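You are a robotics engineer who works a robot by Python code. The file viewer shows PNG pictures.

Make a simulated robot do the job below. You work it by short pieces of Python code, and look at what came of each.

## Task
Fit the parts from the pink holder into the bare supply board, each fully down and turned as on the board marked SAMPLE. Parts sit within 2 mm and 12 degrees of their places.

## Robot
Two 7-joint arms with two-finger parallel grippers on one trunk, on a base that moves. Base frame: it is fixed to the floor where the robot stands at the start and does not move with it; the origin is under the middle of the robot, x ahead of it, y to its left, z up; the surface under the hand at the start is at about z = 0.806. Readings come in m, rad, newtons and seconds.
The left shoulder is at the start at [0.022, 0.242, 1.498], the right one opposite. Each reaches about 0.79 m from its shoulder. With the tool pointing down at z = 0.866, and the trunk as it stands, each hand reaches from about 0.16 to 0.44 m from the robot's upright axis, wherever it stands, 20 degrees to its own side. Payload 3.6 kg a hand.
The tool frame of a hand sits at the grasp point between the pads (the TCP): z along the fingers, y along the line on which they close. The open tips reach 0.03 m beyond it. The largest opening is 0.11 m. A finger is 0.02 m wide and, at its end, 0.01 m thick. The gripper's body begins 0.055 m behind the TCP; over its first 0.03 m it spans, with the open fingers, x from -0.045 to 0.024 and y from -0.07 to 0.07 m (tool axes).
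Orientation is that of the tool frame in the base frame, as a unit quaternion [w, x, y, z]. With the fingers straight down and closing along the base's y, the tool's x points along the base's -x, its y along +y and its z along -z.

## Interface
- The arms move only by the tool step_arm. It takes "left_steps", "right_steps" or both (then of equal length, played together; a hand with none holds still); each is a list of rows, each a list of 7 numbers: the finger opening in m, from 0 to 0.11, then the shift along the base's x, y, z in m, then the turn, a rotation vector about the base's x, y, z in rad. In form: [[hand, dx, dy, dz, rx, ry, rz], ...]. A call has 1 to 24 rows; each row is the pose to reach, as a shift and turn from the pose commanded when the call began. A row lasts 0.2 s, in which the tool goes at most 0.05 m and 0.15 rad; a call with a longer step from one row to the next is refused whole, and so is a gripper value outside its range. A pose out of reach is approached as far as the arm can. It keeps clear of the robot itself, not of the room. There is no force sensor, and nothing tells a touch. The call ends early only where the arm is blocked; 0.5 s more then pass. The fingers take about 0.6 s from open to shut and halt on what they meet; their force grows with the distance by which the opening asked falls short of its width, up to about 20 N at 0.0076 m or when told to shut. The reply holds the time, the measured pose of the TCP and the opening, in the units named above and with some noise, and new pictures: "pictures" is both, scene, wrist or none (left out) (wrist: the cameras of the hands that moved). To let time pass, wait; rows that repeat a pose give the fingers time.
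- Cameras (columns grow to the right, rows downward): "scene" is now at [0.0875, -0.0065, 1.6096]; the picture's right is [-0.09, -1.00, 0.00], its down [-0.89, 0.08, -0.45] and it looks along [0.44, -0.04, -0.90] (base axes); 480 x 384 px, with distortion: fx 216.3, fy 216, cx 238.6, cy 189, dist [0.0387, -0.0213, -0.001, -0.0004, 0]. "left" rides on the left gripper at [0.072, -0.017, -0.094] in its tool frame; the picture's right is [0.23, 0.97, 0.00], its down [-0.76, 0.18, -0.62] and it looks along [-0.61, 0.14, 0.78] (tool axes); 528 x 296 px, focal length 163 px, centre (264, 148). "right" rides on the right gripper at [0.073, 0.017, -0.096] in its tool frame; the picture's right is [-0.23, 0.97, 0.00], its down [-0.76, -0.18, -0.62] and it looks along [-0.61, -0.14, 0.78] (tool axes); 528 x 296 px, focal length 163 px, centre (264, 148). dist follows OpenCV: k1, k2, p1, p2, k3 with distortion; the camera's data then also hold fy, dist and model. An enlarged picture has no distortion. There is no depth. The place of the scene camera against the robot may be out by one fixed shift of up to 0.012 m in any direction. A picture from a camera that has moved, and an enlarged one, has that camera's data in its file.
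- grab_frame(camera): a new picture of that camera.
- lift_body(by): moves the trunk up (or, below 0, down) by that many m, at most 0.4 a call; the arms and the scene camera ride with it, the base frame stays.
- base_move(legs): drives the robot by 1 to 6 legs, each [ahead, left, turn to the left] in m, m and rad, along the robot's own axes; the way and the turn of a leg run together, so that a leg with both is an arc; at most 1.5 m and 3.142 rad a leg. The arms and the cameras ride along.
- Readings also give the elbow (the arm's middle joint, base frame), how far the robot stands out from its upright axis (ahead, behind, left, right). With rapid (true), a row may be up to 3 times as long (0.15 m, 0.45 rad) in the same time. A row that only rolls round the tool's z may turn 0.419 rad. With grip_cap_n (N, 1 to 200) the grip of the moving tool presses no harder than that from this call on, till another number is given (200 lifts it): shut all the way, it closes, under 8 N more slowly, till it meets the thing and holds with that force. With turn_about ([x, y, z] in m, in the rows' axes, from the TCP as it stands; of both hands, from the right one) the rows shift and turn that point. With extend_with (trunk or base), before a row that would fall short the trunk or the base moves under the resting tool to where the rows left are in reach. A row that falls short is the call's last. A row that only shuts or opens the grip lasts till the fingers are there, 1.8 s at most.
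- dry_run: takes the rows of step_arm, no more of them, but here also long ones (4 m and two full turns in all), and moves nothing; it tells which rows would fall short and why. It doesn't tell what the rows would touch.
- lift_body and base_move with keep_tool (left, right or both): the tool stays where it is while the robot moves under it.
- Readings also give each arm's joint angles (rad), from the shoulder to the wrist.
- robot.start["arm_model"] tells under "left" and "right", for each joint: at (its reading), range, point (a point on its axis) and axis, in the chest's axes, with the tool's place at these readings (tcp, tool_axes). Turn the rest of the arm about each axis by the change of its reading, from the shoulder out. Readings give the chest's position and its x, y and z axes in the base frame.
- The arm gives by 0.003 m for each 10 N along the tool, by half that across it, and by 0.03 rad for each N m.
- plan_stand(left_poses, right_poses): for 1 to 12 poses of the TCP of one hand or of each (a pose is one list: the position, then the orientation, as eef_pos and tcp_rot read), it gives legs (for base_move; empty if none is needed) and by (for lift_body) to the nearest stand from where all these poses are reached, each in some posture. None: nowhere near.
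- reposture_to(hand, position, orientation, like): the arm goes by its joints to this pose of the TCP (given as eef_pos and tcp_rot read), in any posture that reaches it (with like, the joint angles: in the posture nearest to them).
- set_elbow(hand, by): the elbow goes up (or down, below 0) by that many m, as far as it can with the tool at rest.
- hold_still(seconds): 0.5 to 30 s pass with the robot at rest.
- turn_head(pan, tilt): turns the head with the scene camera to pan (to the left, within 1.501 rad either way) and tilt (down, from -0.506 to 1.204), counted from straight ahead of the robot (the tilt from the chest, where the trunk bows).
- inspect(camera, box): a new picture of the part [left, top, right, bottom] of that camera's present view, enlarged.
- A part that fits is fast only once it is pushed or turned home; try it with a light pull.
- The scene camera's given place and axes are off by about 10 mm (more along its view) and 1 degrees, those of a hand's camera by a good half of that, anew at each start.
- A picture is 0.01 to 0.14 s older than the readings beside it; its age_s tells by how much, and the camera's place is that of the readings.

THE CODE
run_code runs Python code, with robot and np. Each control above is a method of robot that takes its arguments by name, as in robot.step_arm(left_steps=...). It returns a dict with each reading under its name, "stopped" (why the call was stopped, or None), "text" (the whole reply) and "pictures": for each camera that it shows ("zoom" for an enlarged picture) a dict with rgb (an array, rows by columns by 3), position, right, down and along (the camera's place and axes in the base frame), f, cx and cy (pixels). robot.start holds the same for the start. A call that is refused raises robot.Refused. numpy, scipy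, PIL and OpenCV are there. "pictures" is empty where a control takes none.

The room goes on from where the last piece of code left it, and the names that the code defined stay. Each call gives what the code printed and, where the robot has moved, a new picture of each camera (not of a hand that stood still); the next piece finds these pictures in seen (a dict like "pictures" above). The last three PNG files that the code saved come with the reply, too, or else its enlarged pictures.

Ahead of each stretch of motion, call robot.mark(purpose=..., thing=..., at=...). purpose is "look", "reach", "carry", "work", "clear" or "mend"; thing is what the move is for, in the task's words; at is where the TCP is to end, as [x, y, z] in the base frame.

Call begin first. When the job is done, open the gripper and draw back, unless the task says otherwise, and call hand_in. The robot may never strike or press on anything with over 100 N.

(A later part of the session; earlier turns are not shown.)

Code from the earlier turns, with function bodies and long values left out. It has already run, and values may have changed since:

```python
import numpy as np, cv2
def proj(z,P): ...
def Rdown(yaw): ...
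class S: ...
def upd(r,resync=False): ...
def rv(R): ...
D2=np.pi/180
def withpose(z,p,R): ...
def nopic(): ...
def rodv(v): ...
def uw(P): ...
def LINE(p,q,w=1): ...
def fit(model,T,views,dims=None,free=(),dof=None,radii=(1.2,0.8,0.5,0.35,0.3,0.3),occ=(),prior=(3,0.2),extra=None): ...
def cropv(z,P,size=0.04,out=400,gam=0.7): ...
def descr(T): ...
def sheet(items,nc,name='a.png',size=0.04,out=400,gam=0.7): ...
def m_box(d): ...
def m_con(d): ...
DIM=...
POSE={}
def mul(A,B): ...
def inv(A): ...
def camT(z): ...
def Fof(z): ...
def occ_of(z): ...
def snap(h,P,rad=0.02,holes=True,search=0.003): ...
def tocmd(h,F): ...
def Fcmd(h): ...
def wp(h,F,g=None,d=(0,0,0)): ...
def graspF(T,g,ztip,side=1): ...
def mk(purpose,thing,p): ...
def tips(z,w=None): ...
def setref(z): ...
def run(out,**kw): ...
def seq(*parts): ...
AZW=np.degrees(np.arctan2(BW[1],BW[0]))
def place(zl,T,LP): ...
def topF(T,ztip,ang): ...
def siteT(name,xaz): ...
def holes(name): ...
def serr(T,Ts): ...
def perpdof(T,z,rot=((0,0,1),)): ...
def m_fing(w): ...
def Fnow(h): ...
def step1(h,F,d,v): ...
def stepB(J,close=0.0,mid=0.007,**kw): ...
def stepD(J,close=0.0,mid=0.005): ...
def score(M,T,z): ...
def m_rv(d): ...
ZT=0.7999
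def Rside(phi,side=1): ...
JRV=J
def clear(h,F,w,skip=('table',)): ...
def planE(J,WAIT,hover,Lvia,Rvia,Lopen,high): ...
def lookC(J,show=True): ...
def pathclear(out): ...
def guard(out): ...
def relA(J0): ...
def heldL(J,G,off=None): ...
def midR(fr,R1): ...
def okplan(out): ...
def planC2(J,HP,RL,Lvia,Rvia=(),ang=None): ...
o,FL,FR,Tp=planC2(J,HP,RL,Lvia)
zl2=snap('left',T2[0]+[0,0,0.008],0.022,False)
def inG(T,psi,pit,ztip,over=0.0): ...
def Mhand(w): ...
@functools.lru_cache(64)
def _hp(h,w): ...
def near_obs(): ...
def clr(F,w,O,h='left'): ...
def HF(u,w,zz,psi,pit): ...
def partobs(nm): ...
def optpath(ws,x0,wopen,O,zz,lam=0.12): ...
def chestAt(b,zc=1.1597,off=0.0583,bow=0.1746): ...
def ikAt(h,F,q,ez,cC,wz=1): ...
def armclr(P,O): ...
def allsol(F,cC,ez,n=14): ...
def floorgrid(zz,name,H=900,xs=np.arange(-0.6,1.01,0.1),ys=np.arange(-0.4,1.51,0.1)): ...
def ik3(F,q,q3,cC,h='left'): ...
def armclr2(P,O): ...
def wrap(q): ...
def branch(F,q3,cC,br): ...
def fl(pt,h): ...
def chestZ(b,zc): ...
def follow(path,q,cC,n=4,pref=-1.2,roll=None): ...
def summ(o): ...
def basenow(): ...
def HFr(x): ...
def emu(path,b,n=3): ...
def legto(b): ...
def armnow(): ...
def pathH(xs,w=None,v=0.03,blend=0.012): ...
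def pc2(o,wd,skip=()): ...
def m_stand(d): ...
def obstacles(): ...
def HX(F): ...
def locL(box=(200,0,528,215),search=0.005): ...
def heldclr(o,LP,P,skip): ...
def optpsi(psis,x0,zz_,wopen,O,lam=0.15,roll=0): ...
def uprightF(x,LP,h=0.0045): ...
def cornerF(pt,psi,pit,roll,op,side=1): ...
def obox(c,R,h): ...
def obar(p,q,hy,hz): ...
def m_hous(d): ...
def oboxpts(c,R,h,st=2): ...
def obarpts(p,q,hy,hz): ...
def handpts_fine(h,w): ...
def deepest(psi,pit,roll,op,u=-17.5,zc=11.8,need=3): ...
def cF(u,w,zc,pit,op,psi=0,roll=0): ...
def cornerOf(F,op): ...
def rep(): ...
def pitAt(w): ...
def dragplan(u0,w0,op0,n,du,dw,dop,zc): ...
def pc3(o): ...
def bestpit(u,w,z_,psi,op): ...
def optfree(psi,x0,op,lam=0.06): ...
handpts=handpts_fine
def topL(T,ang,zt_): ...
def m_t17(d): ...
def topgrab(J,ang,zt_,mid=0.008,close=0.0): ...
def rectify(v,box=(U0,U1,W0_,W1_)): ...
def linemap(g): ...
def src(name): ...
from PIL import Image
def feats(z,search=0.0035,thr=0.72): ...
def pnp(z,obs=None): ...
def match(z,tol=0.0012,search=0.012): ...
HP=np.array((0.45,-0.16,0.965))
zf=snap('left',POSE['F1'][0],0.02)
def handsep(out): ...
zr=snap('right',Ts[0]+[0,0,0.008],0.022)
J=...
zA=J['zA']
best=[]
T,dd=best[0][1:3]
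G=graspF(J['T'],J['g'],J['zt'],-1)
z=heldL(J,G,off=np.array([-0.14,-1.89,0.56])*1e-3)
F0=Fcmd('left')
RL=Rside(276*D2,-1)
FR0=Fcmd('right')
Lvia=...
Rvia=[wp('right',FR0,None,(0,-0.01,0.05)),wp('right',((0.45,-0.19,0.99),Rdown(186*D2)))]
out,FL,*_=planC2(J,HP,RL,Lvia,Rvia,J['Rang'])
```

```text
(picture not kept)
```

```python
mk('carry',J['name']+', upright to the right hand',tocmd('left',FL)[0]);guard(out);run(out);lookC(J)
```

```text
L t 470.2 err [ 1.3 -1.2 -0.1] [ 5. -2.  2.] grip 0.0107 q [ 0.6  0.7 -1.5  1.9  0.2  0.3 -2.8]
R t 470.2 err [-1.4  0.6  1.2] [-6. -0. -2.] grip 0.0152 q [ 1.7  0.3 -1.8  2.1  1.9 -1.6  2. ]
right holes 62 rms 0.06 kin err [ 1.2  -2.35  0.54] [-0.8  1.2 -0.3]
in L: moved [ 0.01 -0.04  0.06] [-1.  2.  2.] 0.75 [105]
in R+S: moved [ 1.32 -1.18 -1.63] 0.89 [84, 51] tilt [ 1. -9.] holes 78 [(99, 2.1), (99, 1.3), (96, -0.1), (93, -1.5), (92, -3.2)]
at 470 s; pictures: scene, right, left, a.png
```

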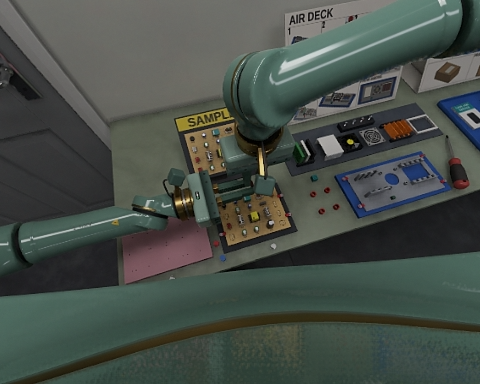

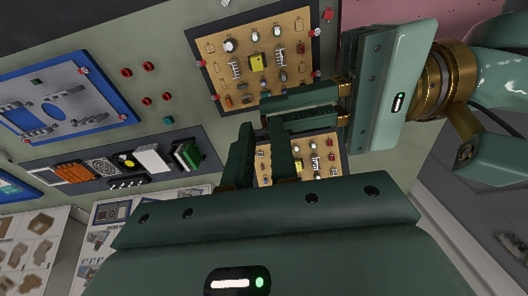

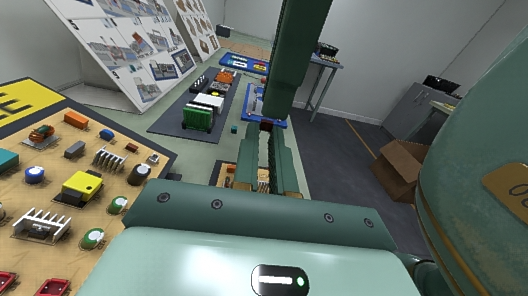

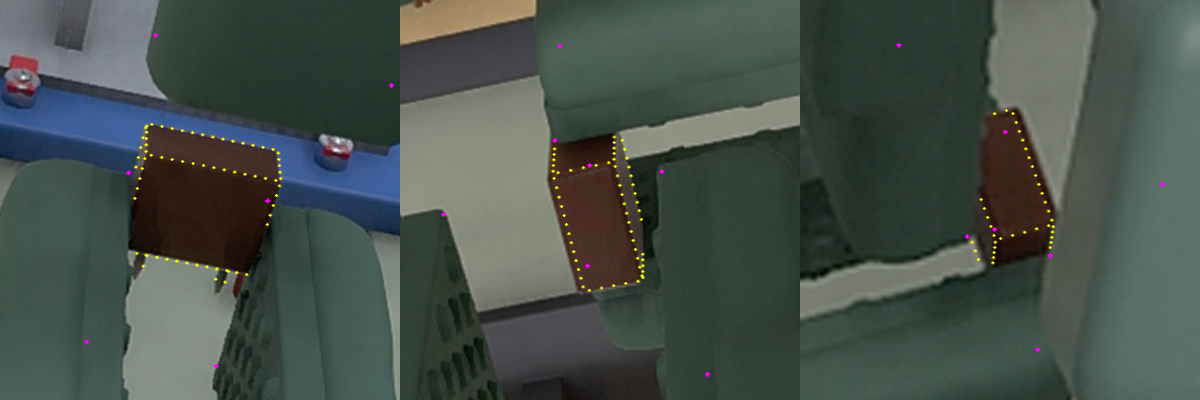

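```python
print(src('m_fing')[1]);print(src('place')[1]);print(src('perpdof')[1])
zl,zr,zs=J['zC'];DIM['f1'].update(D=5.7,W=11.7)
T=J['TC'];T,_=fit(m_box,T,[zr],J['d'],dof=perpdof(T,zr,()),radii=(0.7,0.4,0.3),prior=(1,0.01));print(S.fit['inl'],(T[0]-J['TC'][0])*1e3)
zl2=snap('left',T[0]+[0,0,0.02],0.035,False);TL=mul(Fof(zl2),J['LP'])
zl2=place(zl2,(T[0],TL[1]),J['LP']);zl2['occ']=[occ_of(zl2)]
FR=Fof(zr);wR=S.r['right_grip_width']
sheet([dict(z=zl2,M=m_fing(wR),T=FR,cen=T[0]+[0,0,0.022],size=0.06),dict(z=zr,M=m_box(J['d']),T=T,size=0.03)],2,out=600,gam=0.55)
```

```text
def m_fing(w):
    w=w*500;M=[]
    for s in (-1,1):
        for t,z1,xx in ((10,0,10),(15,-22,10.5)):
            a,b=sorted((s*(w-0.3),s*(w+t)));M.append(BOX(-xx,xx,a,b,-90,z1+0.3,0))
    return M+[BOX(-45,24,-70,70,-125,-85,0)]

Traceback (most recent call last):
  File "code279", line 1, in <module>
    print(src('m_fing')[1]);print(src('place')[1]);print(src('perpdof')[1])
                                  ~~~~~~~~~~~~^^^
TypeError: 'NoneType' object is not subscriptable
at 470 s; pictures: none, as the robot has not moved
```

```python
zl,zr,zs=J['zC'];DIM['f1'].update(D=5.7,W=11.7)
T=J['TC'];T,_=fit(m_box,T,[zr],J['d'],dof=perpdof(T,zr,()),radii=(0.7,0.4,0.3),prior=(1,0.01));print(S.fit['inl'],(T[0]-J['TC'][0])*1e3)
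zl2=snap('left',T[0]+[0,0,0.02],0.035,False);TL=mul(Fof(zl2),J['LP']);print('L-kin part',(TL[0]-T[0])*1e3)
zl2=place(zl2,(T[0],TL[1]),J['LP']);zl2['occ']=[occ_of(zl2)]
FR=Fof(zr);wR=S.r['right_grip_width']
def m_edge(d):
    w=d['w']*500;M=[]
    for s in (-1,1):
        for x in (-9.6,9.6):
            M.append(LINE([x,s*w,-4],[x,s*w,-40],1))
    return M
Pe=[FR[0]+FR[1]@np.array([x,s*(wR*500+t),-z])*1e-3 for x in (-9.6,9.6) for s in (-1,1) for t in (0,) for z in (0,5,10,15,20,25,30)]+[FR[0]+FR[1]@np.array([x,s*(wR*500+10.5),-z])*1e-3 for x in (-9.6,9.6) for s in (-1,1) for z in (7.5,17.5)]
sheet([dict(z=zl2,M=m_box(J['d']),T=(T[0],TL[1]),cen=T[0]+[0,0,0.022],size=0.06,pts=Pe),dict(z=zr,M=m_box(J['d']),T=T,size=0.03)],2,out=700,gam=0.55)
```

```text
0.9 [ 0.02162852 -0.24686472  0.02717394]
L-kin part [-1.34462539  1.42757251  1.60240341]
at 470 s; pictures: a.png
```

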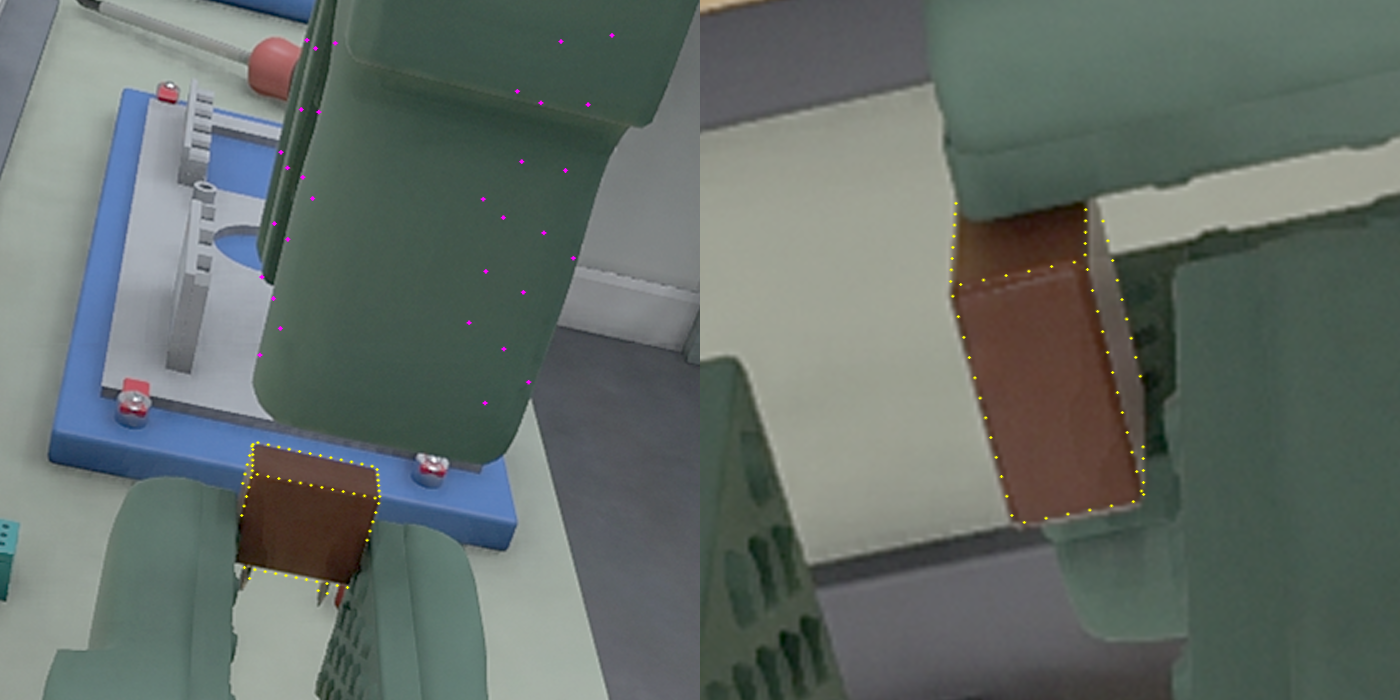

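```python
J['TC']=T;J['Rz']=6.1;setref(zl2)
stepD(J,mid=0.006)
print(S.r['right_grip_width'],S.r['left_grip_width'])
zl3=snap('left',T[0]+[0,0,0.015],0.03,False);TL=mul(Fof(zl3),J['LP']);zl3=place(zl3,(J['TD'][0],TL[1]),J['LP']);zl3['occ']=[occ_of(zl3)]
FR=Fof(J['zD']);wR=S.r['right_grip_width']
def fpts(FR,wR,hw=10.): return [FR[0]+FR[1]@np.array([x,s*(wR*500),-z])*1e-3 for x in (-hw,hw) for s in (-1,1) for z in (0,5,10,15,20)]+[FR[0]+FR[1]@np.array([x,s*(wR*500+10.5),-z])*1e-3 for x in (-hw,hw) for s in (-1,1) for z in (7.5,12.5,17.5)]
sheet([dict(z=J['zD'],M=J['m'](J['d']),T=J['TD'],pts=tips(J['zD']),size=0.035),dict(z=zl3,M=J['m'](J['d']),T=(J['TD'][0],TL[1]),cen=T[0]+[0,0,0.013],size=0.05,pts=fpts(FR,wR))],2,out=600,gam=0.55)
```

```text
mid [-0.37 -0.31  5.47]
R t 472.2 err [0.2 2.7 1.5] [ 1. -2. -2.] grip 0.0051 q [ 1.6  0.3 -1.8  2.1  1.9 -1.6  2. ]
right holes 55 rms 0.05 kin err [ 0.01 -1.86  0.08] [-0.6  2.3 -1.5]
F-G [0.18 0.77 0.5 ]
RP [ 0.37 -0.37  6.66] 0.4 [10]
0.0051 0.0107
at 472 s; pictures: scene, right, left, a.png
```

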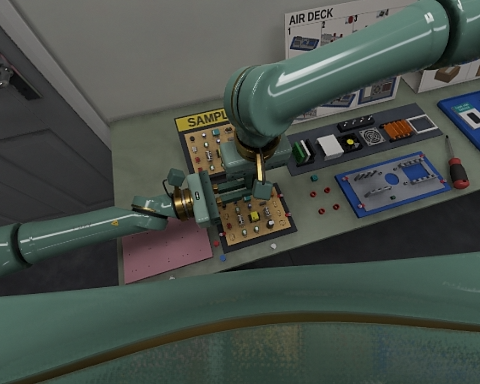

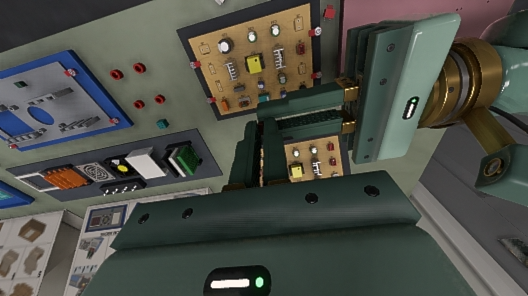

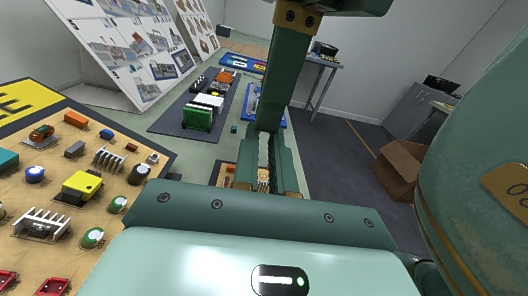

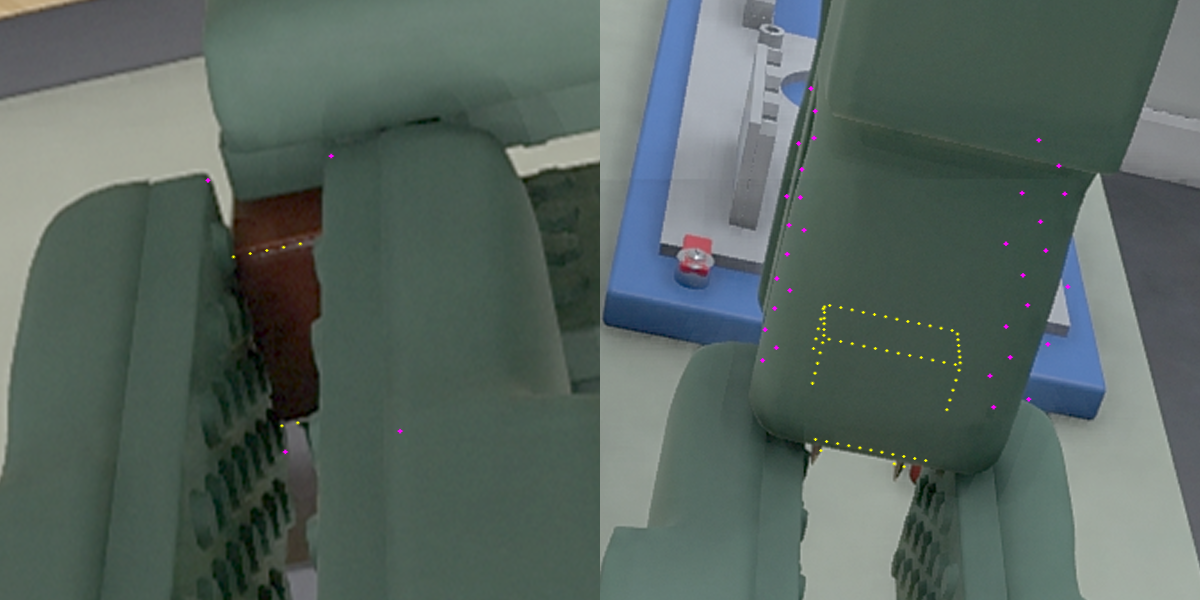

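```python
FR=Fof(J['zD']);r=mul(inv(FR),J['TC']);Rn=inv(topF((np.zeros(3),np.eye(3)),0,J['Rang']))[1];e=rv(r[1]@Rn.T);print('rel rot',e.round(4),r[0]*1e3)
S.RP=J['RP']=(np.array([0.87,-0.05,6.62])*1e-3,rodv([0,e[1]*0.6,0])@Rn)
J['xaz']=AZW if J['Rang']==180 else AZW+180
Ts=J['Ts']=siteT('F1',J['xaz']);GR=mul(Ts,inv(S.RP));print('R az',np.degrees(np.arctan2(GR[1][1,0],GR[1][0,0]))%360,clear('right',GR,0.011,('table','board')))
WAIT=((0.43,-0.01,0.89),Rdown(22*D2));FL=Fcmd('left');back=-FL[1][:,2]
for via in ([wp('left',FL,None,back*0.10)],[wp('left',(FL[0]+back*0.10,midR(FL[1],WAIT[1],0.25)))] ):
    out=planE(J,WAIT,0.011,via,(),0.022,0.05);print(okplan(out),len(out['left'][0]),handsep(out),pathclear(out))
nopic()
```

```text
rel rot [ 0.0008  0.0016 -0.002 ] [ 0.27129022 -0.75929141  6.59507854]
R az 186.37930375600556 {'fingers': [(3.6, 'clip'), (5.3, 'screw')], 'body': [(65.6, 'C20')], 'camera': [(115.3, 'C20')]}
Traceback (most recent call last):
  File "code282", line 6, in <module>
    for via in ([wp('left',FL,None,back*0.10)],[wp('left',(FL[0]+back*0.10,midR(FL[1],WAIT[1],0.25)))] ):
                                                                           ~~~~^^^^^^^^^^^^^^^^^^^^
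TypeError: midR() takes 2 positional arguments but 3 were given
at 472 s; pictures: none, as the robot has not moved
```

```python
def slerp(A,B,t): return rodv(t*rv(B@A.T))@A
for via in ([wp('left',FL,None,back*0.10)],[wp('left',(FL[0]+back*0.10,slerp(FL[1],WAIT[1],0.25)))] ):
    out=planE(J,WAIT,0.011,via,(),0.022,0.05);print(okplan(out),len(out['left'][0]),handsep(out),pathclear(out))
nopic()
```

```text
(True, 'every row is in reach') 25 (2.7, 0) {('left', 'fingers'): (79.3, 'screw', 22), ('left', 'body'): (88.6, 'J8', 0), ('left', 'camera'): (173.8, 'holder', 0), ('right', 'fingers'): (9.9, 'Q19', 24), ('right', 'body'): (76.6, 'C20', 24), ('right', 'camera'): (125.6, 'C20', 24)}
(True, 'every row is in reach') 24 (2.7, 0) {('left', 'fingers'): (79.3, 'screw', 21), ('left', 'body'): (88.6, 'J8', 0), ('left', 'camera'): (173.8, 'holder', 0), ('right', 'fingers'): (9.9, 'Q19', 23), ('right', 'body'): (76.6, 'C20', 23), ('right', 'camera'): (125.6, 'C20', 23)}
at 472 s; pictures: scene, a.png
```

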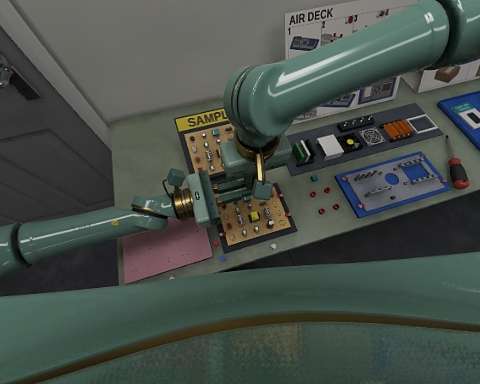

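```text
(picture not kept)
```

```python
S.ignore={'F1'}
mk('carry','fuse to F1',tocmd('right',GR)[0]);guard(out);run(out)
def lookE2(J,size=0.035,rad=0.02):
    zr=snap('right',J['Ts'][0]+[0,0,0.014],rad);zl=snap('left',J['Ts'][0]+[0,0,0.014],rad);zs=snap('scene',J['Ts'][0]+[0,0,0.014],rad)
    setref(zr);setref(zl);T=mul(Fof(zr),S.RP);print(serr(T,J['Ts']));S.zr,S.zl,S.zs=zr,zl,zs
    zl['occ']=zs['occ']=[occ_of(zr)]
    sheet([dict(z=z,M=J['m'](J['d']),T=T,pts=holes(J['site']),cen=T[0]+[0,0,0.002],occ=()) for z in (zr,zl,zs)],3,size=size,out=480,gam=0.55)
lookE2(J)
```

```text
L t 477.8 err [ 0.5 -0.6  0.5] [-3. -0. -6.] grip 0.0219 q [ 0.5  0.5 -1.   2.2  1.7 -2.6 -0.4]
R t 477.8 err [-0.1 -0.9 -1.2] [ 6. -2. -3.] grip 0.005 q [ 1.3  0.6 -2.   2.   1.4 -1.4  1.8]
right holes 44 rms 0.08 kin err [ 0.5  -1.27  1.09] [ 0.8  1.2 -1.2]
left holes 75 rms 0.09 kin err [0.82 1.14 0.35] [-0.3 -1.   0.1]
site err mm [-0.37  0.2   9.78] rot mrad [ 5. -2. -2.]
at 478 s; pictures: scene, right, left, a.png
```

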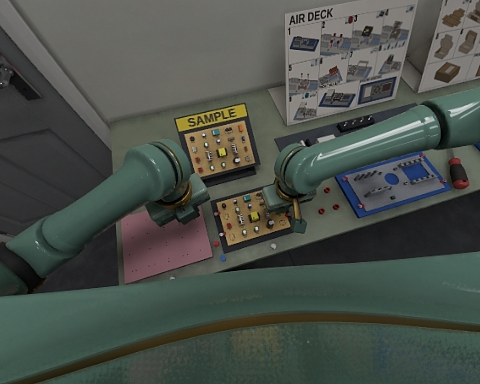

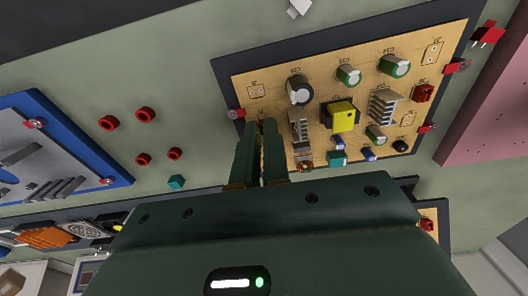

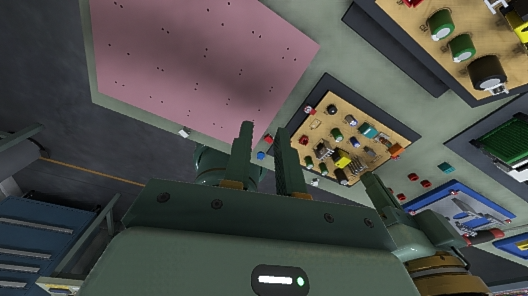

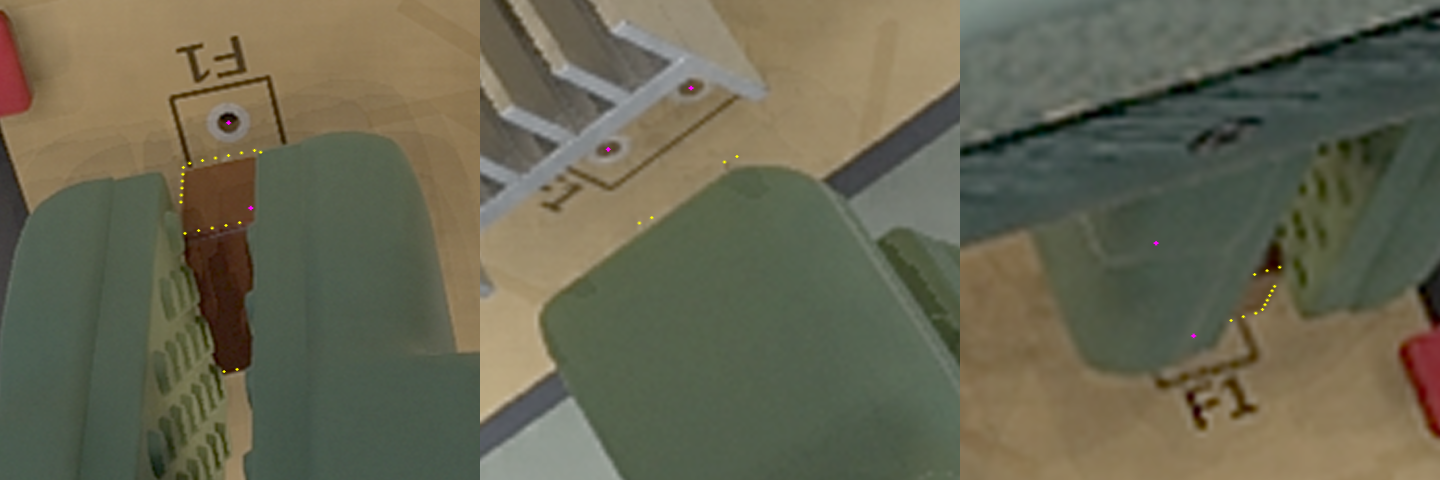

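```python
T=mul(Fof(S.zr),S.RP);T2,_=fit(J['m'],T,[dict(S.zr,occ=[(m_fing(0.0062),Fof(S.zr))])],J['d'],dof=np.eye(6)[:,[0]],radii=(0.5,0.3,0.3));print((mul(inv(Fof(S.zr)),T2)[0]*1e3).round(2),S.fit['inl'],S.fit['n'])
pt=[T2[0]+T2[1]@np.array([s*3.8,0,-4.5])*1e-3 for s in (-1,1)]
cv_=cropv(S.zl,T2[0]+[0,0,-0.003],0.018,700);im=cv_['rgb'].astype(float);im=np.clip((im-im.mean((0,1)))*3.5+128,0,255).astype('uint8').copy()
for p in pt:
    u=proj(cv_,p);cv2.circle(im,(int(u[0]),int(u[1])),3,(255,0,255),-1)
Image.fromarray(im).save('a.png')
```

```text
[ 0.43 -0.05  6.62] 0.81 [54]
at 478 s; pictures: a.png
```

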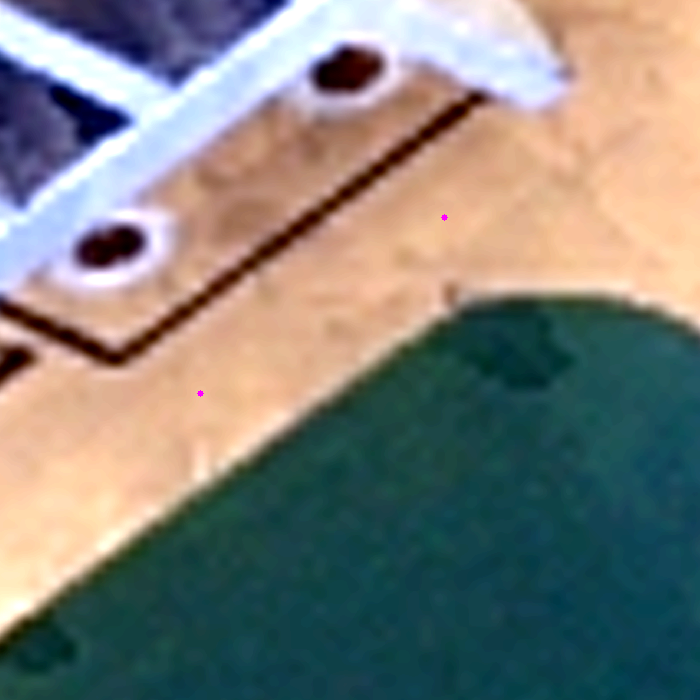

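```python
def avgsnap(h,P,rad,n=6):
    zs_=[snap(h,P,rad,False) for i in range(n)];z=dict(zs_[0])
    acc=np.mean([cv2.warpAffine(q['rgb'].astype('float32'),np.float32([[1,0,z['cx']-q['cx']],[0,1,z['cy']-q['cy']]]),z['rgb'].shape[1::-1]) for q in zs_],0);z['rgb']=acc;return z
za=avgsnap('left',T2[0],0.012);za=withpose(za,*camT(S.zl))
cv_=cropv(za,T2[0]+[0,0,-0.003],0.018,700);im=cv_['rgb'].astype(float);c_=im[...,2]/(im[...,0]+1)
bg=np.median(c_[300:400,250:350]);g=np.clip((c_-bg)*900+110,0,255).astype('uint8');g=np.dstack([g]*3).copy()
for s in (-1,1):
    for zz in (-4.5,-3.3,-2,-1):
        u=proj(cv_,T2[0]+T2[1]@np.array([s*3.8,0,zz])*1e-3);cv2.circle(g,(int(u[0]),int(u[1])),3,(255,0,255),-1)
Image.fromarray(g).save('a.png')
```

```text
at 478 s; pictures: a.png
```

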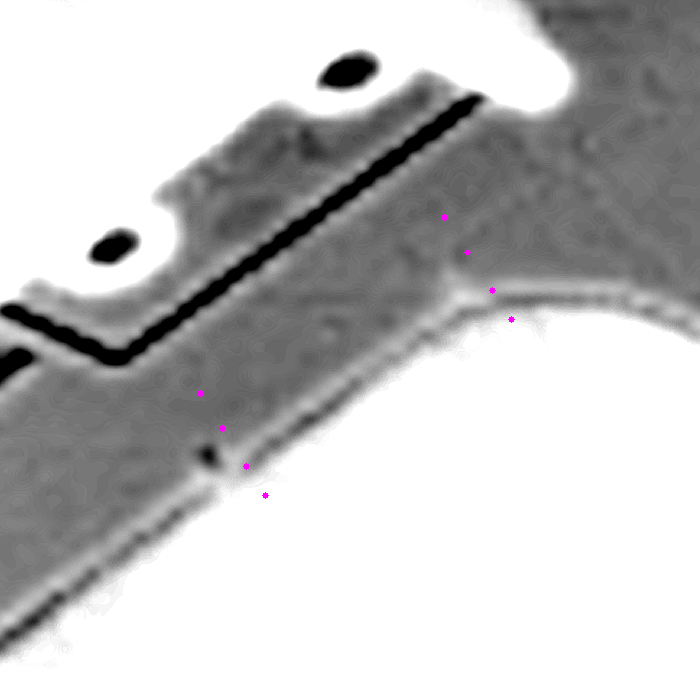

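```python
S.RP=(np.array([0.98,-0.05,5.75])*1e-3,S.RP[1]);Ts=J['Ts'];GR=mul(Ts,inv(S.RP))
def down(J,z,v=0.004,gain=1.0,h='right',F=None):
    "go to height z (mm) over the site, correcting the last measured side error"
    Ts=J['Ts'];GR=mul(Ts,inv(S.RP));c=Fcmd(h);F=F or Fnow(h)
    xy=c[0][:2]-gain*(F[0]-GR[0])[:2];R=rodv(0.6*rv(GR[1]@F[1].T))@c[1]
    step1(h,(np.r_[xy,GR[0][2]],R),(0,0,z*1e-3),v);F=Fnow(h);print('   ',serr(mul(F,S.RP),Ts),'lag',((F[0]-Fcmd(h)[0])*1e3).round(2));J['Fp']=F
    return mul(inv(Ts),mul(F,S.RP))[0]*1e3
mk('work','press fuse into F1',tocmd('right',GR)[0])
e=down(J,5.8);nopic()
```

```text
site err mm [0.27 0.15 6.66] rot mrad [ 5. -2. -2.] lag [0.24 0.15 0.86]
at 479 s; pictures: scene, right, a.png
```

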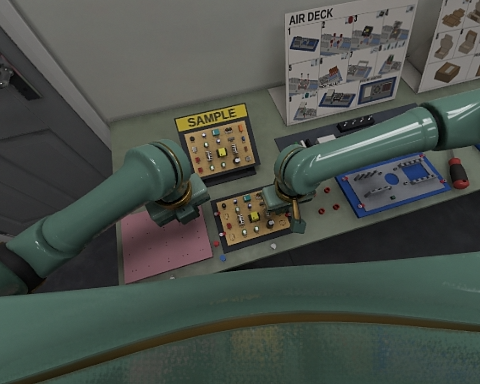

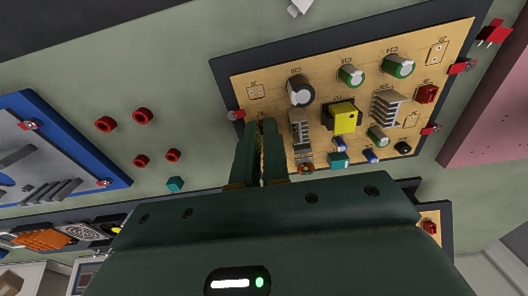

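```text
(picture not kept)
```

```python
e=down(J,1.3,0.002,0.7,F=J['Fp'])
if e[2]<2.8: e=down(J,-2.3,0.003,0.3,F=J['Fp'])
z=snap('right',Ts[0]+[0,0,0.006],0.02);T=mul(Fof(z),S.RP)
sheet([dict(z=z,M=J['m'](J['d']),T=T,pts=holes('F1'))],1,size=0.035,out=550,gam=0.55)
```

```text
site err mm [ 0.64 -0.13  2.02] rot mrad [-4.  2. -2.] lag [0.83 0.07 0.71]
    site err mm [ 0.19  0.07 -0.25] rot mrad [-3.  2.  6.] lag [0.56 0.22 2.05]
right holes 40 rms 0.08 kin err [ 0.6  -1.62  0.25] [1.  1.1 0.5]
at 480 s; pictures: scene, right, a.png
```

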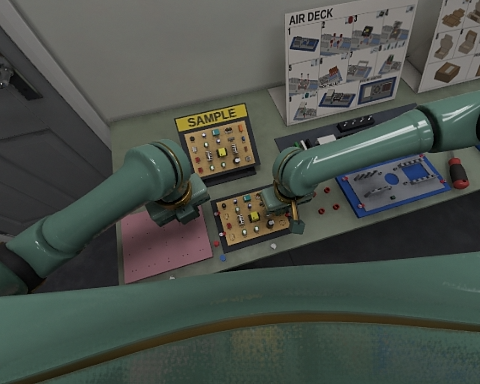

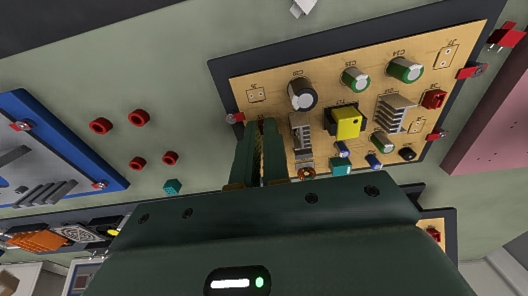

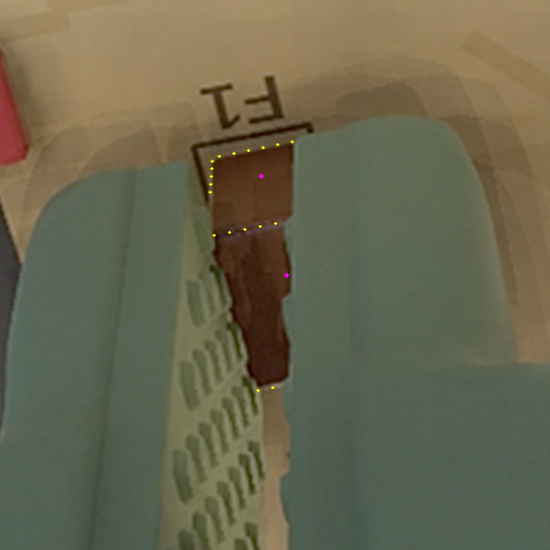

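```python
relA(J)
sheet([dict(z=z,M=J['m'](J['d']),T=S.Tprev) for z in S.vprev],2,size=0.035,out=450,gam=0.6)
for k in ('RV4','redB','whA','whB'):
    print(k,descr(POSE[k]) if k in POSE else None)
print([k for k in POSE]);print(JRV['m'],JRV['d'],descr(JRV['T']),DIM['con'],DIM['rv'])
print(S.r['robot x, y, heading'],S.r['stands out'],S.r['chest position'],S.r['chest axes'],S.r['trunk travel left (down, up)'])
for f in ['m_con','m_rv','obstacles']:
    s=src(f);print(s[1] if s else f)
```

```text
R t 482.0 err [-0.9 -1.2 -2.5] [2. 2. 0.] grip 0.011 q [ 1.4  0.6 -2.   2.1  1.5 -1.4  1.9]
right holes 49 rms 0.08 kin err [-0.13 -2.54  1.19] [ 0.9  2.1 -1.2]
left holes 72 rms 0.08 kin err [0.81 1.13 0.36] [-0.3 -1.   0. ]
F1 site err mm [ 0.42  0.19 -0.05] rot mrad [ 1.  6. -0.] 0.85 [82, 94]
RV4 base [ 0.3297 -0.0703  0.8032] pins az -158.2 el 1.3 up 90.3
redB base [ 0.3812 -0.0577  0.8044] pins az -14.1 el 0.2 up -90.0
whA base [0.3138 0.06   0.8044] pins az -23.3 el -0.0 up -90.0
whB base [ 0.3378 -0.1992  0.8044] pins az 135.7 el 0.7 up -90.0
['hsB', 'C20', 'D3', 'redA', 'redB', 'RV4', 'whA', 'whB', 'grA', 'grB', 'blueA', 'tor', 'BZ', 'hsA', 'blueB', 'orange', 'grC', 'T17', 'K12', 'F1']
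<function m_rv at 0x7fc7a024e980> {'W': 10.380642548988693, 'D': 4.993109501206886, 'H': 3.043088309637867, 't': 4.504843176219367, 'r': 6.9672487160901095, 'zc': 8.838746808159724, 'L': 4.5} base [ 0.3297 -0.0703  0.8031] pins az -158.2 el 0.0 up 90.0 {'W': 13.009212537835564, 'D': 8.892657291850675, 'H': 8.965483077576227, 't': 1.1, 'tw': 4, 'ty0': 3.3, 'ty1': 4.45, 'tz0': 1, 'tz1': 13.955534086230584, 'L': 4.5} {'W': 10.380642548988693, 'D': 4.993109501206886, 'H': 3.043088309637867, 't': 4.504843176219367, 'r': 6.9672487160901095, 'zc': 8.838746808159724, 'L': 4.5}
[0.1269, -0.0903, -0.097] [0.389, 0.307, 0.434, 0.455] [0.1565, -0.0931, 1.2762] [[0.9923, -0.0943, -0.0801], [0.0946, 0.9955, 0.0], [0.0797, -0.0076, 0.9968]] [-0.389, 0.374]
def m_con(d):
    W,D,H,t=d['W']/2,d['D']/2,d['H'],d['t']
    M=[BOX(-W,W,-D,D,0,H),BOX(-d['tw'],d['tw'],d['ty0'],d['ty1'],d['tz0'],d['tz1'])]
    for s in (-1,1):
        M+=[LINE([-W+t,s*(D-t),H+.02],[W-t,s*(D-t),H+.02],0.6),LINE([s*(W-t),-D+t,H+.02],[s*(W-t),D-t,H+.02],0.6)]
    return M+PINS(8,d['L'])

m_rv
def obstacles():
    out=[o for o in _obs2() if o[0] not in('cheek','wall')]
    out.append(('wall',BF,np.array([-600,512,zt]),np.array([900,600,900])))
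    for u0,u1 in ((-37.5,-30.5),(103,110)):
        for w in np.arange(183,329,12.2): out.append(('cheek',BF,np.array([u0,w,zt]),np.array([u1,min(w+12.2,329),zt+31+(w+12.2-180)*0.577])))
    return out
at 482 s; pictures: scene, right, a.png
```

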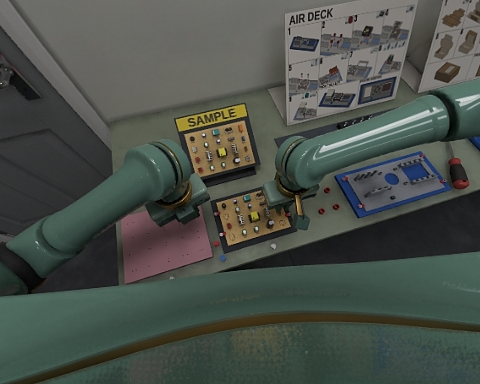

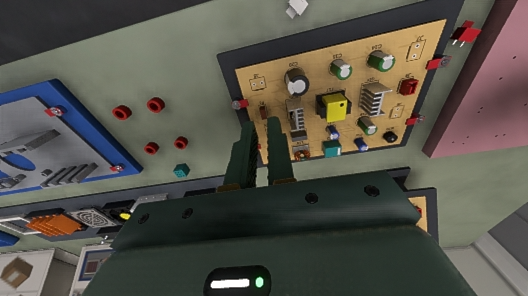

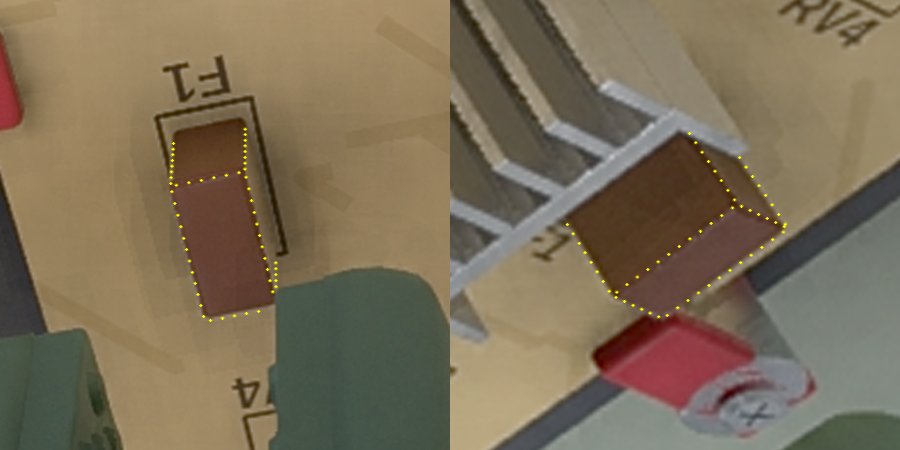

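```python
S.loose=['RV4','redB','whA','whB']
try: O=obstacles()
except Exception as e: print('ERR',repr(e));S.loose=[];O=obstacles()
print([(n,lo.round(1).tolist(),hi.round(1).tolist()) for n,T_,lo,hi in O if n in('fixture','holder','board','table','RV4','redB')])
S.loose=[]
def cf(G,w): return clear('left',G,w,('table',))['fingers']
for g in (3.6,9.6,10.3):
    for w in (0.017,0.019,0.021): print('RV4',g,w,cf(graspF(POSE['RV4'],g,ZT+0.0008,-1),w))
for k in ('whA','whB','redB'):
    for zt_ in (1.5,4):
        print(k,zt_,[cf(graspF(POSE[k],4.5,ZT+zt_*1e-3,1),w) for w in (0.013,0.018)])
```

```text
[('board', [-16.0, -19.0, -13.6], [160.0, 107.0, 0.0]), ('fixture', [-33.0, -35.0, -13.6], [177.0, 123.5, -9.6]), ('holder', [-276.0, -34.0, -13.6], [-60.4, 140.0, 2.4]), ('table', [-300.0, -70.0, -43.6], [900.0, 500.0, -13.6]), ('RV4', [-6.0, -3.0, -4.5], [6, 3, 11]), ('redB', [-6.0, -3.0, -4.5], [6, 3, 11])]
RV4 3.6 0.017 [(6.2, 'fixture'), (18.3, 'holder')]
RV4 3.6 0.019 [(6.0, 'fixture'), (18.3, 'holder')]
RV4 3.6 0.021 [(5.7, 'fixture'), (18.3, 'holder')]
RV4 9.6 0.017 [(0.5, 'fixture'), (12.3, 'holder')]
RV4 9.6 0.019 [(0.2, 'fixture'), (12.3, 'holder')]
RV4 9.6 0.021 [(-0.1, 'fixture'), (12.3, 'holder')]
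RV4 10.3 0.017 [(-0.2, 'fixture'), (11.6, 'holder')]
RV4 10.3 0.019 [(-0.5, 'fixture'), (11.6, 'holder')]
RV4 10.3 0.021 [(-0.7, 'fixture'), (11.6, 'holder')]
whA 1.5 [[(-4.2, 'holder'), (110.3, 'fixture')], [(-5.4, 'holder'), (108.3, 'fixture')]]
whA 4 [[(-4.2, 'holder'), (110.8, 'fixture')], [(-5.4, 'holder'), (108.8, 'fixture')]]
whB 1.5 [[(4.9, 'fixture'), (20.4, 'board')], [(3.0, 'fixture'), (18.7, 'board')]]
whB 4 [[(4.9, 'fixture'), (20.9, 'board')], [(3.0, 'fixture'), (19.0, 'board')]]
redB 1.5 [[(-3.1, 'clip'), (-2.7, 'screw')], [(-3.0, 'clip'), (-2.9, 'screw')]]
redB 4 [[(-3.1, 'clip'), (-2.7, 'screw')], [(-3.0, 'clip'), (-2.9, 'screw')]]
at 482 s; pictures: none, as the robot has not moved
```

```python
it=[]
for k,m_,d_ in (('RV4',m_rv,DIM['rv']),('redB',m_con,DIM['con']),('whA',m_con,DIM['con']),('whB',m_con,DIM['con'])):
    z=snap('left',POSE[k][0],0.04);it.append(dict(z=z,M=m_(d_),T=POSE[k],cen=POSE[k][0],size=0.075))
for k,m_,d_ in (('RV4',m_rv,DIM['rv']),('redB',m_con,DIM['con']),('whA',m_con,DIM['con']),('whB',m_con,DIM['con'])):
    z=snap('scene',POSE[k][0],0.04);it.append(dict(z=z,M=m_(d_),T=POSE[k],cen=POSE[k][0],size=0.075))
sheet(it,4,out=400,gam=0.7)
```

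```text
left holes 73 rms 0.08 kin err [0.81 1.13 0.36] [-0.3 -1.   0. ]
left holes 72 rms 0.08 kin err [0.81 1.13 0.36] [-0.3 -1.   0. ]
left holes 73 rms 0.08 kin err [0.81 1.13 0.36] [-0.3 -1.   0. ]
left holes 73 rms 0.08 kin err [0.81 1.13 0.36] [-0.3 -1.   0. ]
at 482 s; pictures: a.png
```

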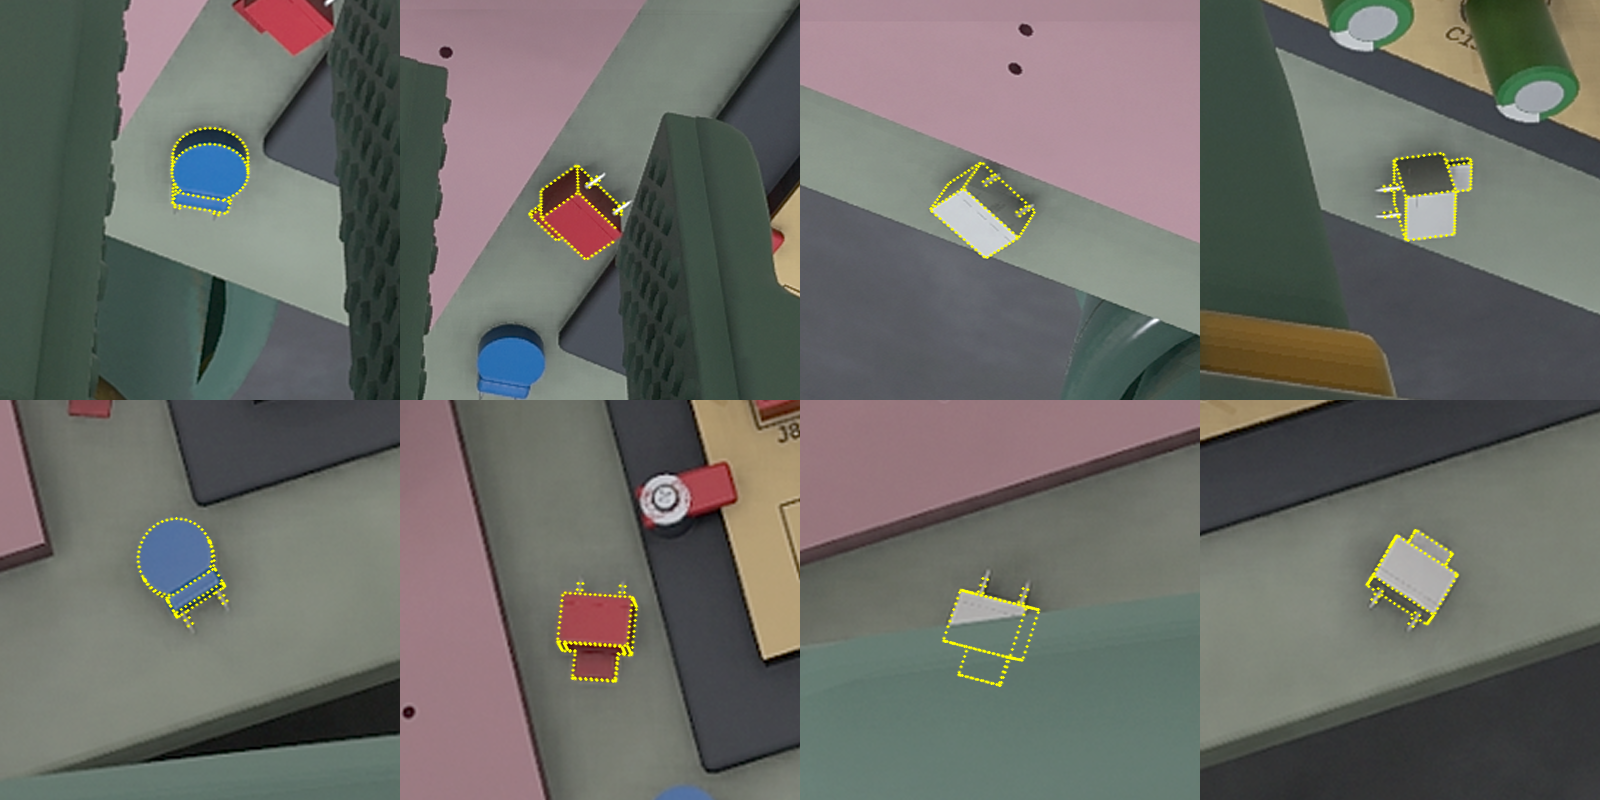

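```python
hd=S.r['robot x, y, heading'][2];fw=np.array([np.cos(hd),np.sin(hd),0]);F0=Fcmd('left')
GS={}
for k,g,zt_ in (('RV4',3.7,0.8),('redB',23.2,5.1),('whA',14,5.1),('whB',4.5,1.5)):
    for side in (1,-1):
        G=GS[k,side]=graspF(POSE[k],g,ZT+zt_*1e-3,side);az=np.degrees(np.arctan2(G[1][1,0],G[1][0,0]));az=az if az>-100 else az+360
        res=[]
        for d in (0,0.04,0.07,0.10,0.13):
            Gs=(G[0]+fw*d,G[1]);mid=((F0[0]+Gs[0])/2+[0,0,0.03],Rdown((az+22)/2*D2))
            out=seq(dict(L=[wp('left',mid),wp('left',Gs,None,(0,0,0.04)),wp('left',Gs)]));ok,t=okplan(out);res.append('ok' if ok else t[t.find('(')+1:][:48])
        print(k,side,round(az),res,cf(G,0.017))
nopic()
```

```text
RV4 1 202 ["row 17: the arm would meet the robot's body; sho", 'ok', 'ok', 'ok', 'ok'] [(6.1, 'fixture'), (18.2, 'holder')]
RV4 -1 22 ["row 3: the arm would meet the robot's body; shor", 'ok', 'ok', 'ok', 'ok'] [(6.1, 'fixture'), (18.2, 'holder')]
redB 1 -14 ['ok', 'ok', 'ok', 'ok', 'ok'] [(-7.5, 'holder'), (1.1, 'fixture')]
redB -1 166 ['ok', 'ok', 'ok', 'ok', 'ok'] [(-7.5, 'holder'), (1.1, 'fixture')]
whA 1 -23 ['ok', 'ok', 'ok', 'ok', 'ok'] [(3.1, 'holder'), (115.4, 'fixture')]
whA -1 157 ['ok', 'ok', 'ok', 'ok', 'ok'] [(3.1, 'holder'), (115.4, 'fixture')]
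whB 1 136 ['row 17: the arm would meet the other arm; short ', 'row 15: the arm would meet the other arm; short ', 'row 14: the arm would meet the other arm; short ', 'row 13: the arm would meet the other arm; short ', 'row 13: the arm would meet the other arm; short '] [(3.3, 'fixture'), (19.0, 'board')]
whB -1 -44 ['row 10: the arm would meet the other arm; short ', 'row 9: the arm would meet the other arm; short b', 'row 8: the arm would meet the other arm; short b', 'row 8: the arm would meet the other arm; short b', 'row 8: the arm would meet the other arm; short b'] [(3.3, 'fixture'), (19.0, 'board')]
at 482 s; pictures: scene, a.png
```

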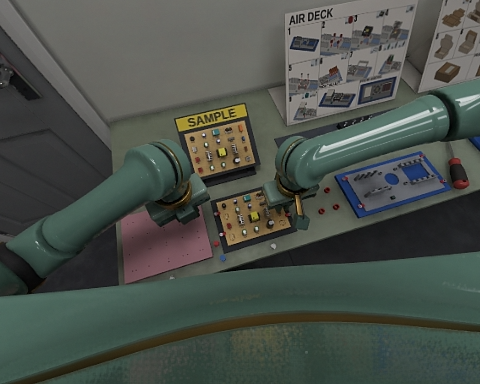

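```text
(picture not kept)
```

```python
def uwb(P): return uw(P).round(1)
print(uwb(POSE['redB'][0]))
for yaw in (0,4,8):
  for g in (5,7,9,11,13):
    G=graspF(POSE['redB'],g,ZT+5.1e-3,1);c=POSE['redB'][0]+POSE['redB'][1][:,2]*0.0045;Q=rodv([0,0,yaw*D2]);G=(c+Q@(G[0]-c),Q@G[1]);print(yaw,g,[cf(G,w) for w in (0.013,0.016)])
for h in ('left',):
    P=handpts(h,0.013)['fingers'];print(P.min(0),P.max(0));Q=P[P[:,2]>-1];print(np.unique(Q[:,0].round(1)),np.unique(np.abs(Q[:,1]).round(1)))
```

```text
[-42.3   2.3]
0 5 [[(-2.7, 'clip'), (-2.5, 'screw')], [(-2.9, 'clip'), (-2.1, 'screw')]]
0 7 [[(-1.2, 'clip'), (-0.9, 'holder')], [(-2.3, 'holder'), (-1.0, 'clip')]]
0 9 [[(-1.6, 'holder'), (0.3, 'clip')], [(-3.0, 'holder'), (0.1, 'clip')]]
0 11 [[(-2.3, 'holder'), (1.1, 'fixture')], [(-3.7, 'holder'), (1.1, 'fixture')]]
0 13 [[(-3.0, 'holder'), (1.1, 'fixture')], [(-4.4, 'holder'), (1.1, 'fixture')]]
4 5 [[(-3.2, 'clip'), (-3.2, 'screw')], [(-3.4, 'clip'), (-2.9, 'screw')]]
4 7 [[(-1.9, 'clip'), (-1.3, 'screw')], [(-2.5, 'holder'), (-1.7, 'clip')]]
4 9 [[(-1.7, 'holder'), (0.0, 'clip')], [(-3.1, 'holder'), (-0.2, 'clip')]]
4 11 [[(-2.2, 'holder'), (1.1, 'fixture')], [(-3.7, 'holder'), (1.1, 'fixture')]]
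4 13 [[(-2.8, 'holder'), (1.1, 'fixture')], [(-4.2, 'holder'), (1.1, 'fixture')]]
8 5 [[(-4.0, 'clip'), (-3.9, 'screw')], [(-4.1, 'clip'), (-4.0, 'screw')]]
8 7 [[(-2.4, 'clip'), (-2.1, 'screw')], [(-2.7, 'holder'), (-2.6, 'clip')]]
8 9 [[(-1.7, 'holder'), (-1.0, 'clip')], [(-3.1, 'holder'), (-0.6, 'clip')]]
8 11 [[(-2.1, 'holder'), (1.0, 'clip')], [(-3.5, 'holder'), (0.8, 'clip')]]
8 13 [[(-2.5, 'holder'), (1.1, 'fixture')], [(-4.0, 'holder'), (1.1, 'fixture')]]
[-10.  -21.5 -85. ] [10.  21.5  0. ]
[-10.   -7.5  -5.   -2.5   0.    2.5   5.    7.5  10. ] [ 6.5  8.7 10.9 13.1 15.3 17.5]
at 482 s; pictures: none, as the robot has not moved
```

```python
T=POSE['redB'];c=T[0]+T[1][:,2]*0.0045
for yaw in (0,5,10,15,20):
    best=[]
    for off in np.arange(-5,3.1,1):
        R=Rdown((-14.1-90+yaw)*D2);G=(np.r_[c[:2],ZT+0.0056]-R[:,0]*0+R[:,0]*off*1e-3,R);w=(9*np.cos(yaw*D2)+13*np.sin(yaw*D2)+4)*1e-3
        r=[x for x in clear('left',G,w,('table','fixture'))['fingers']];best.append((r[0][0],off,r))
    print(yaw,round(w*1e3,1),max(best))
FR0=Fcmd('right')
for side in (1,-1):
    G=GS['whB',side];az=136 if side==1 else -44;res=[]
    for d in (0.04,0.07,0.10):
        Gs=(G[0]+fw*d,G[1]);mid=((F0[0]+Gs[0])/2+[0,0,0.03],Rdown((az+22)/2*D2))
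        out=seq(dict(R=[wp('right',(np.array([0.45,-0.31,0.93])+fw*d,Rdown(276*D2)))]),dict(L=[wp('left',mid),wp('left',Gs,None,(0,0,0.04)),wp('left',Gs)]));ok,t=okplan(out);res.append('ok' if ok else t[t.find('(')+1:][:60])
    print(side,res)
nopic()
```

```text
0 13.0 (-0.9, -2.0, [(-0.9, 'holder'), (-0.7, 'clip')])
5 14.1 (0.1, -2.0, [(0.1, 'holder'), (0.4, 'clip')])
10 15.1 (1.3, -2.0, [(1.3, 'holder'), (1.7, 'clip')])
15 16.1 (2.7, -2.0, [(2.7, 'holder'), (3.1, 'clip')])
20 16.9 (4.3, -2.0, [(4.3, 'holder'), (4.7, 'clip')])
1 ['ok', 'ok', 'ok']
-1 ['ok', 'ok', 'ok']
at 482 s; pictures: scene, a.png
```

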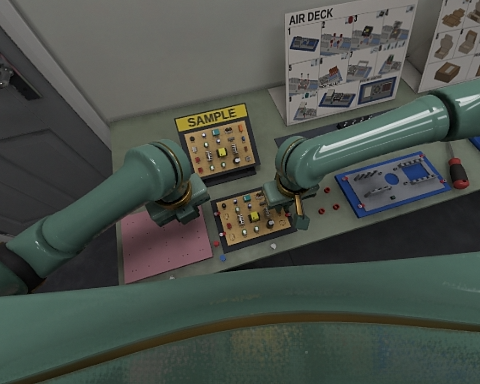

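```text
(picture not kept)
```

```python
J=JRV;J.update(g=3.7,zt=ZT+0.0010,side=-1,Lopen=0.019,Ropen=0.015,Rz=6.5,top=15.8,T=POSE['RV4'])
G=graspF(J['T'],J['g'],J['zt'],-1);mk('reach',J['name'],tocmd('left',G)[0])
r=robot.base_move(legs=[[-0.07,0,0]]);print(r['stopped'],r['robot x, y, heading']);upd(r,True);S.ref={'left':None,'right':None}
zl=snap('left',J['T'][0],0.025,search=0.008);zr=snap('right',J['T'][0],0.025,search=0.008);print(zl['nh'],zr['nh']);setref(zl);setref(zr)
print(Fcmd('left')[0],Fcmd('right')[0])
sheet([dict(z=z,M=J['m'](J['d']),T=J['T']) for z in (zl,zr)],2,size=0.05,out=400)
```

```text
None [0.0566, -0.08, -0.094]
left holes 62 rms 0.07 kin err [-0.14 -0.05  0.46] [-1.8  0.8 -1.6]
right holes 50 rms 0.06 kin err [ 0.33 -2.29  0.82] [ 0.2  0.9 -0.1]
62 50
[ 0.3584032  -0.00212934  0.89176576] [ 0.35615245 -0.23221998  0.84988724]
at 483 s; pictures: scene, right, left, a.png
```

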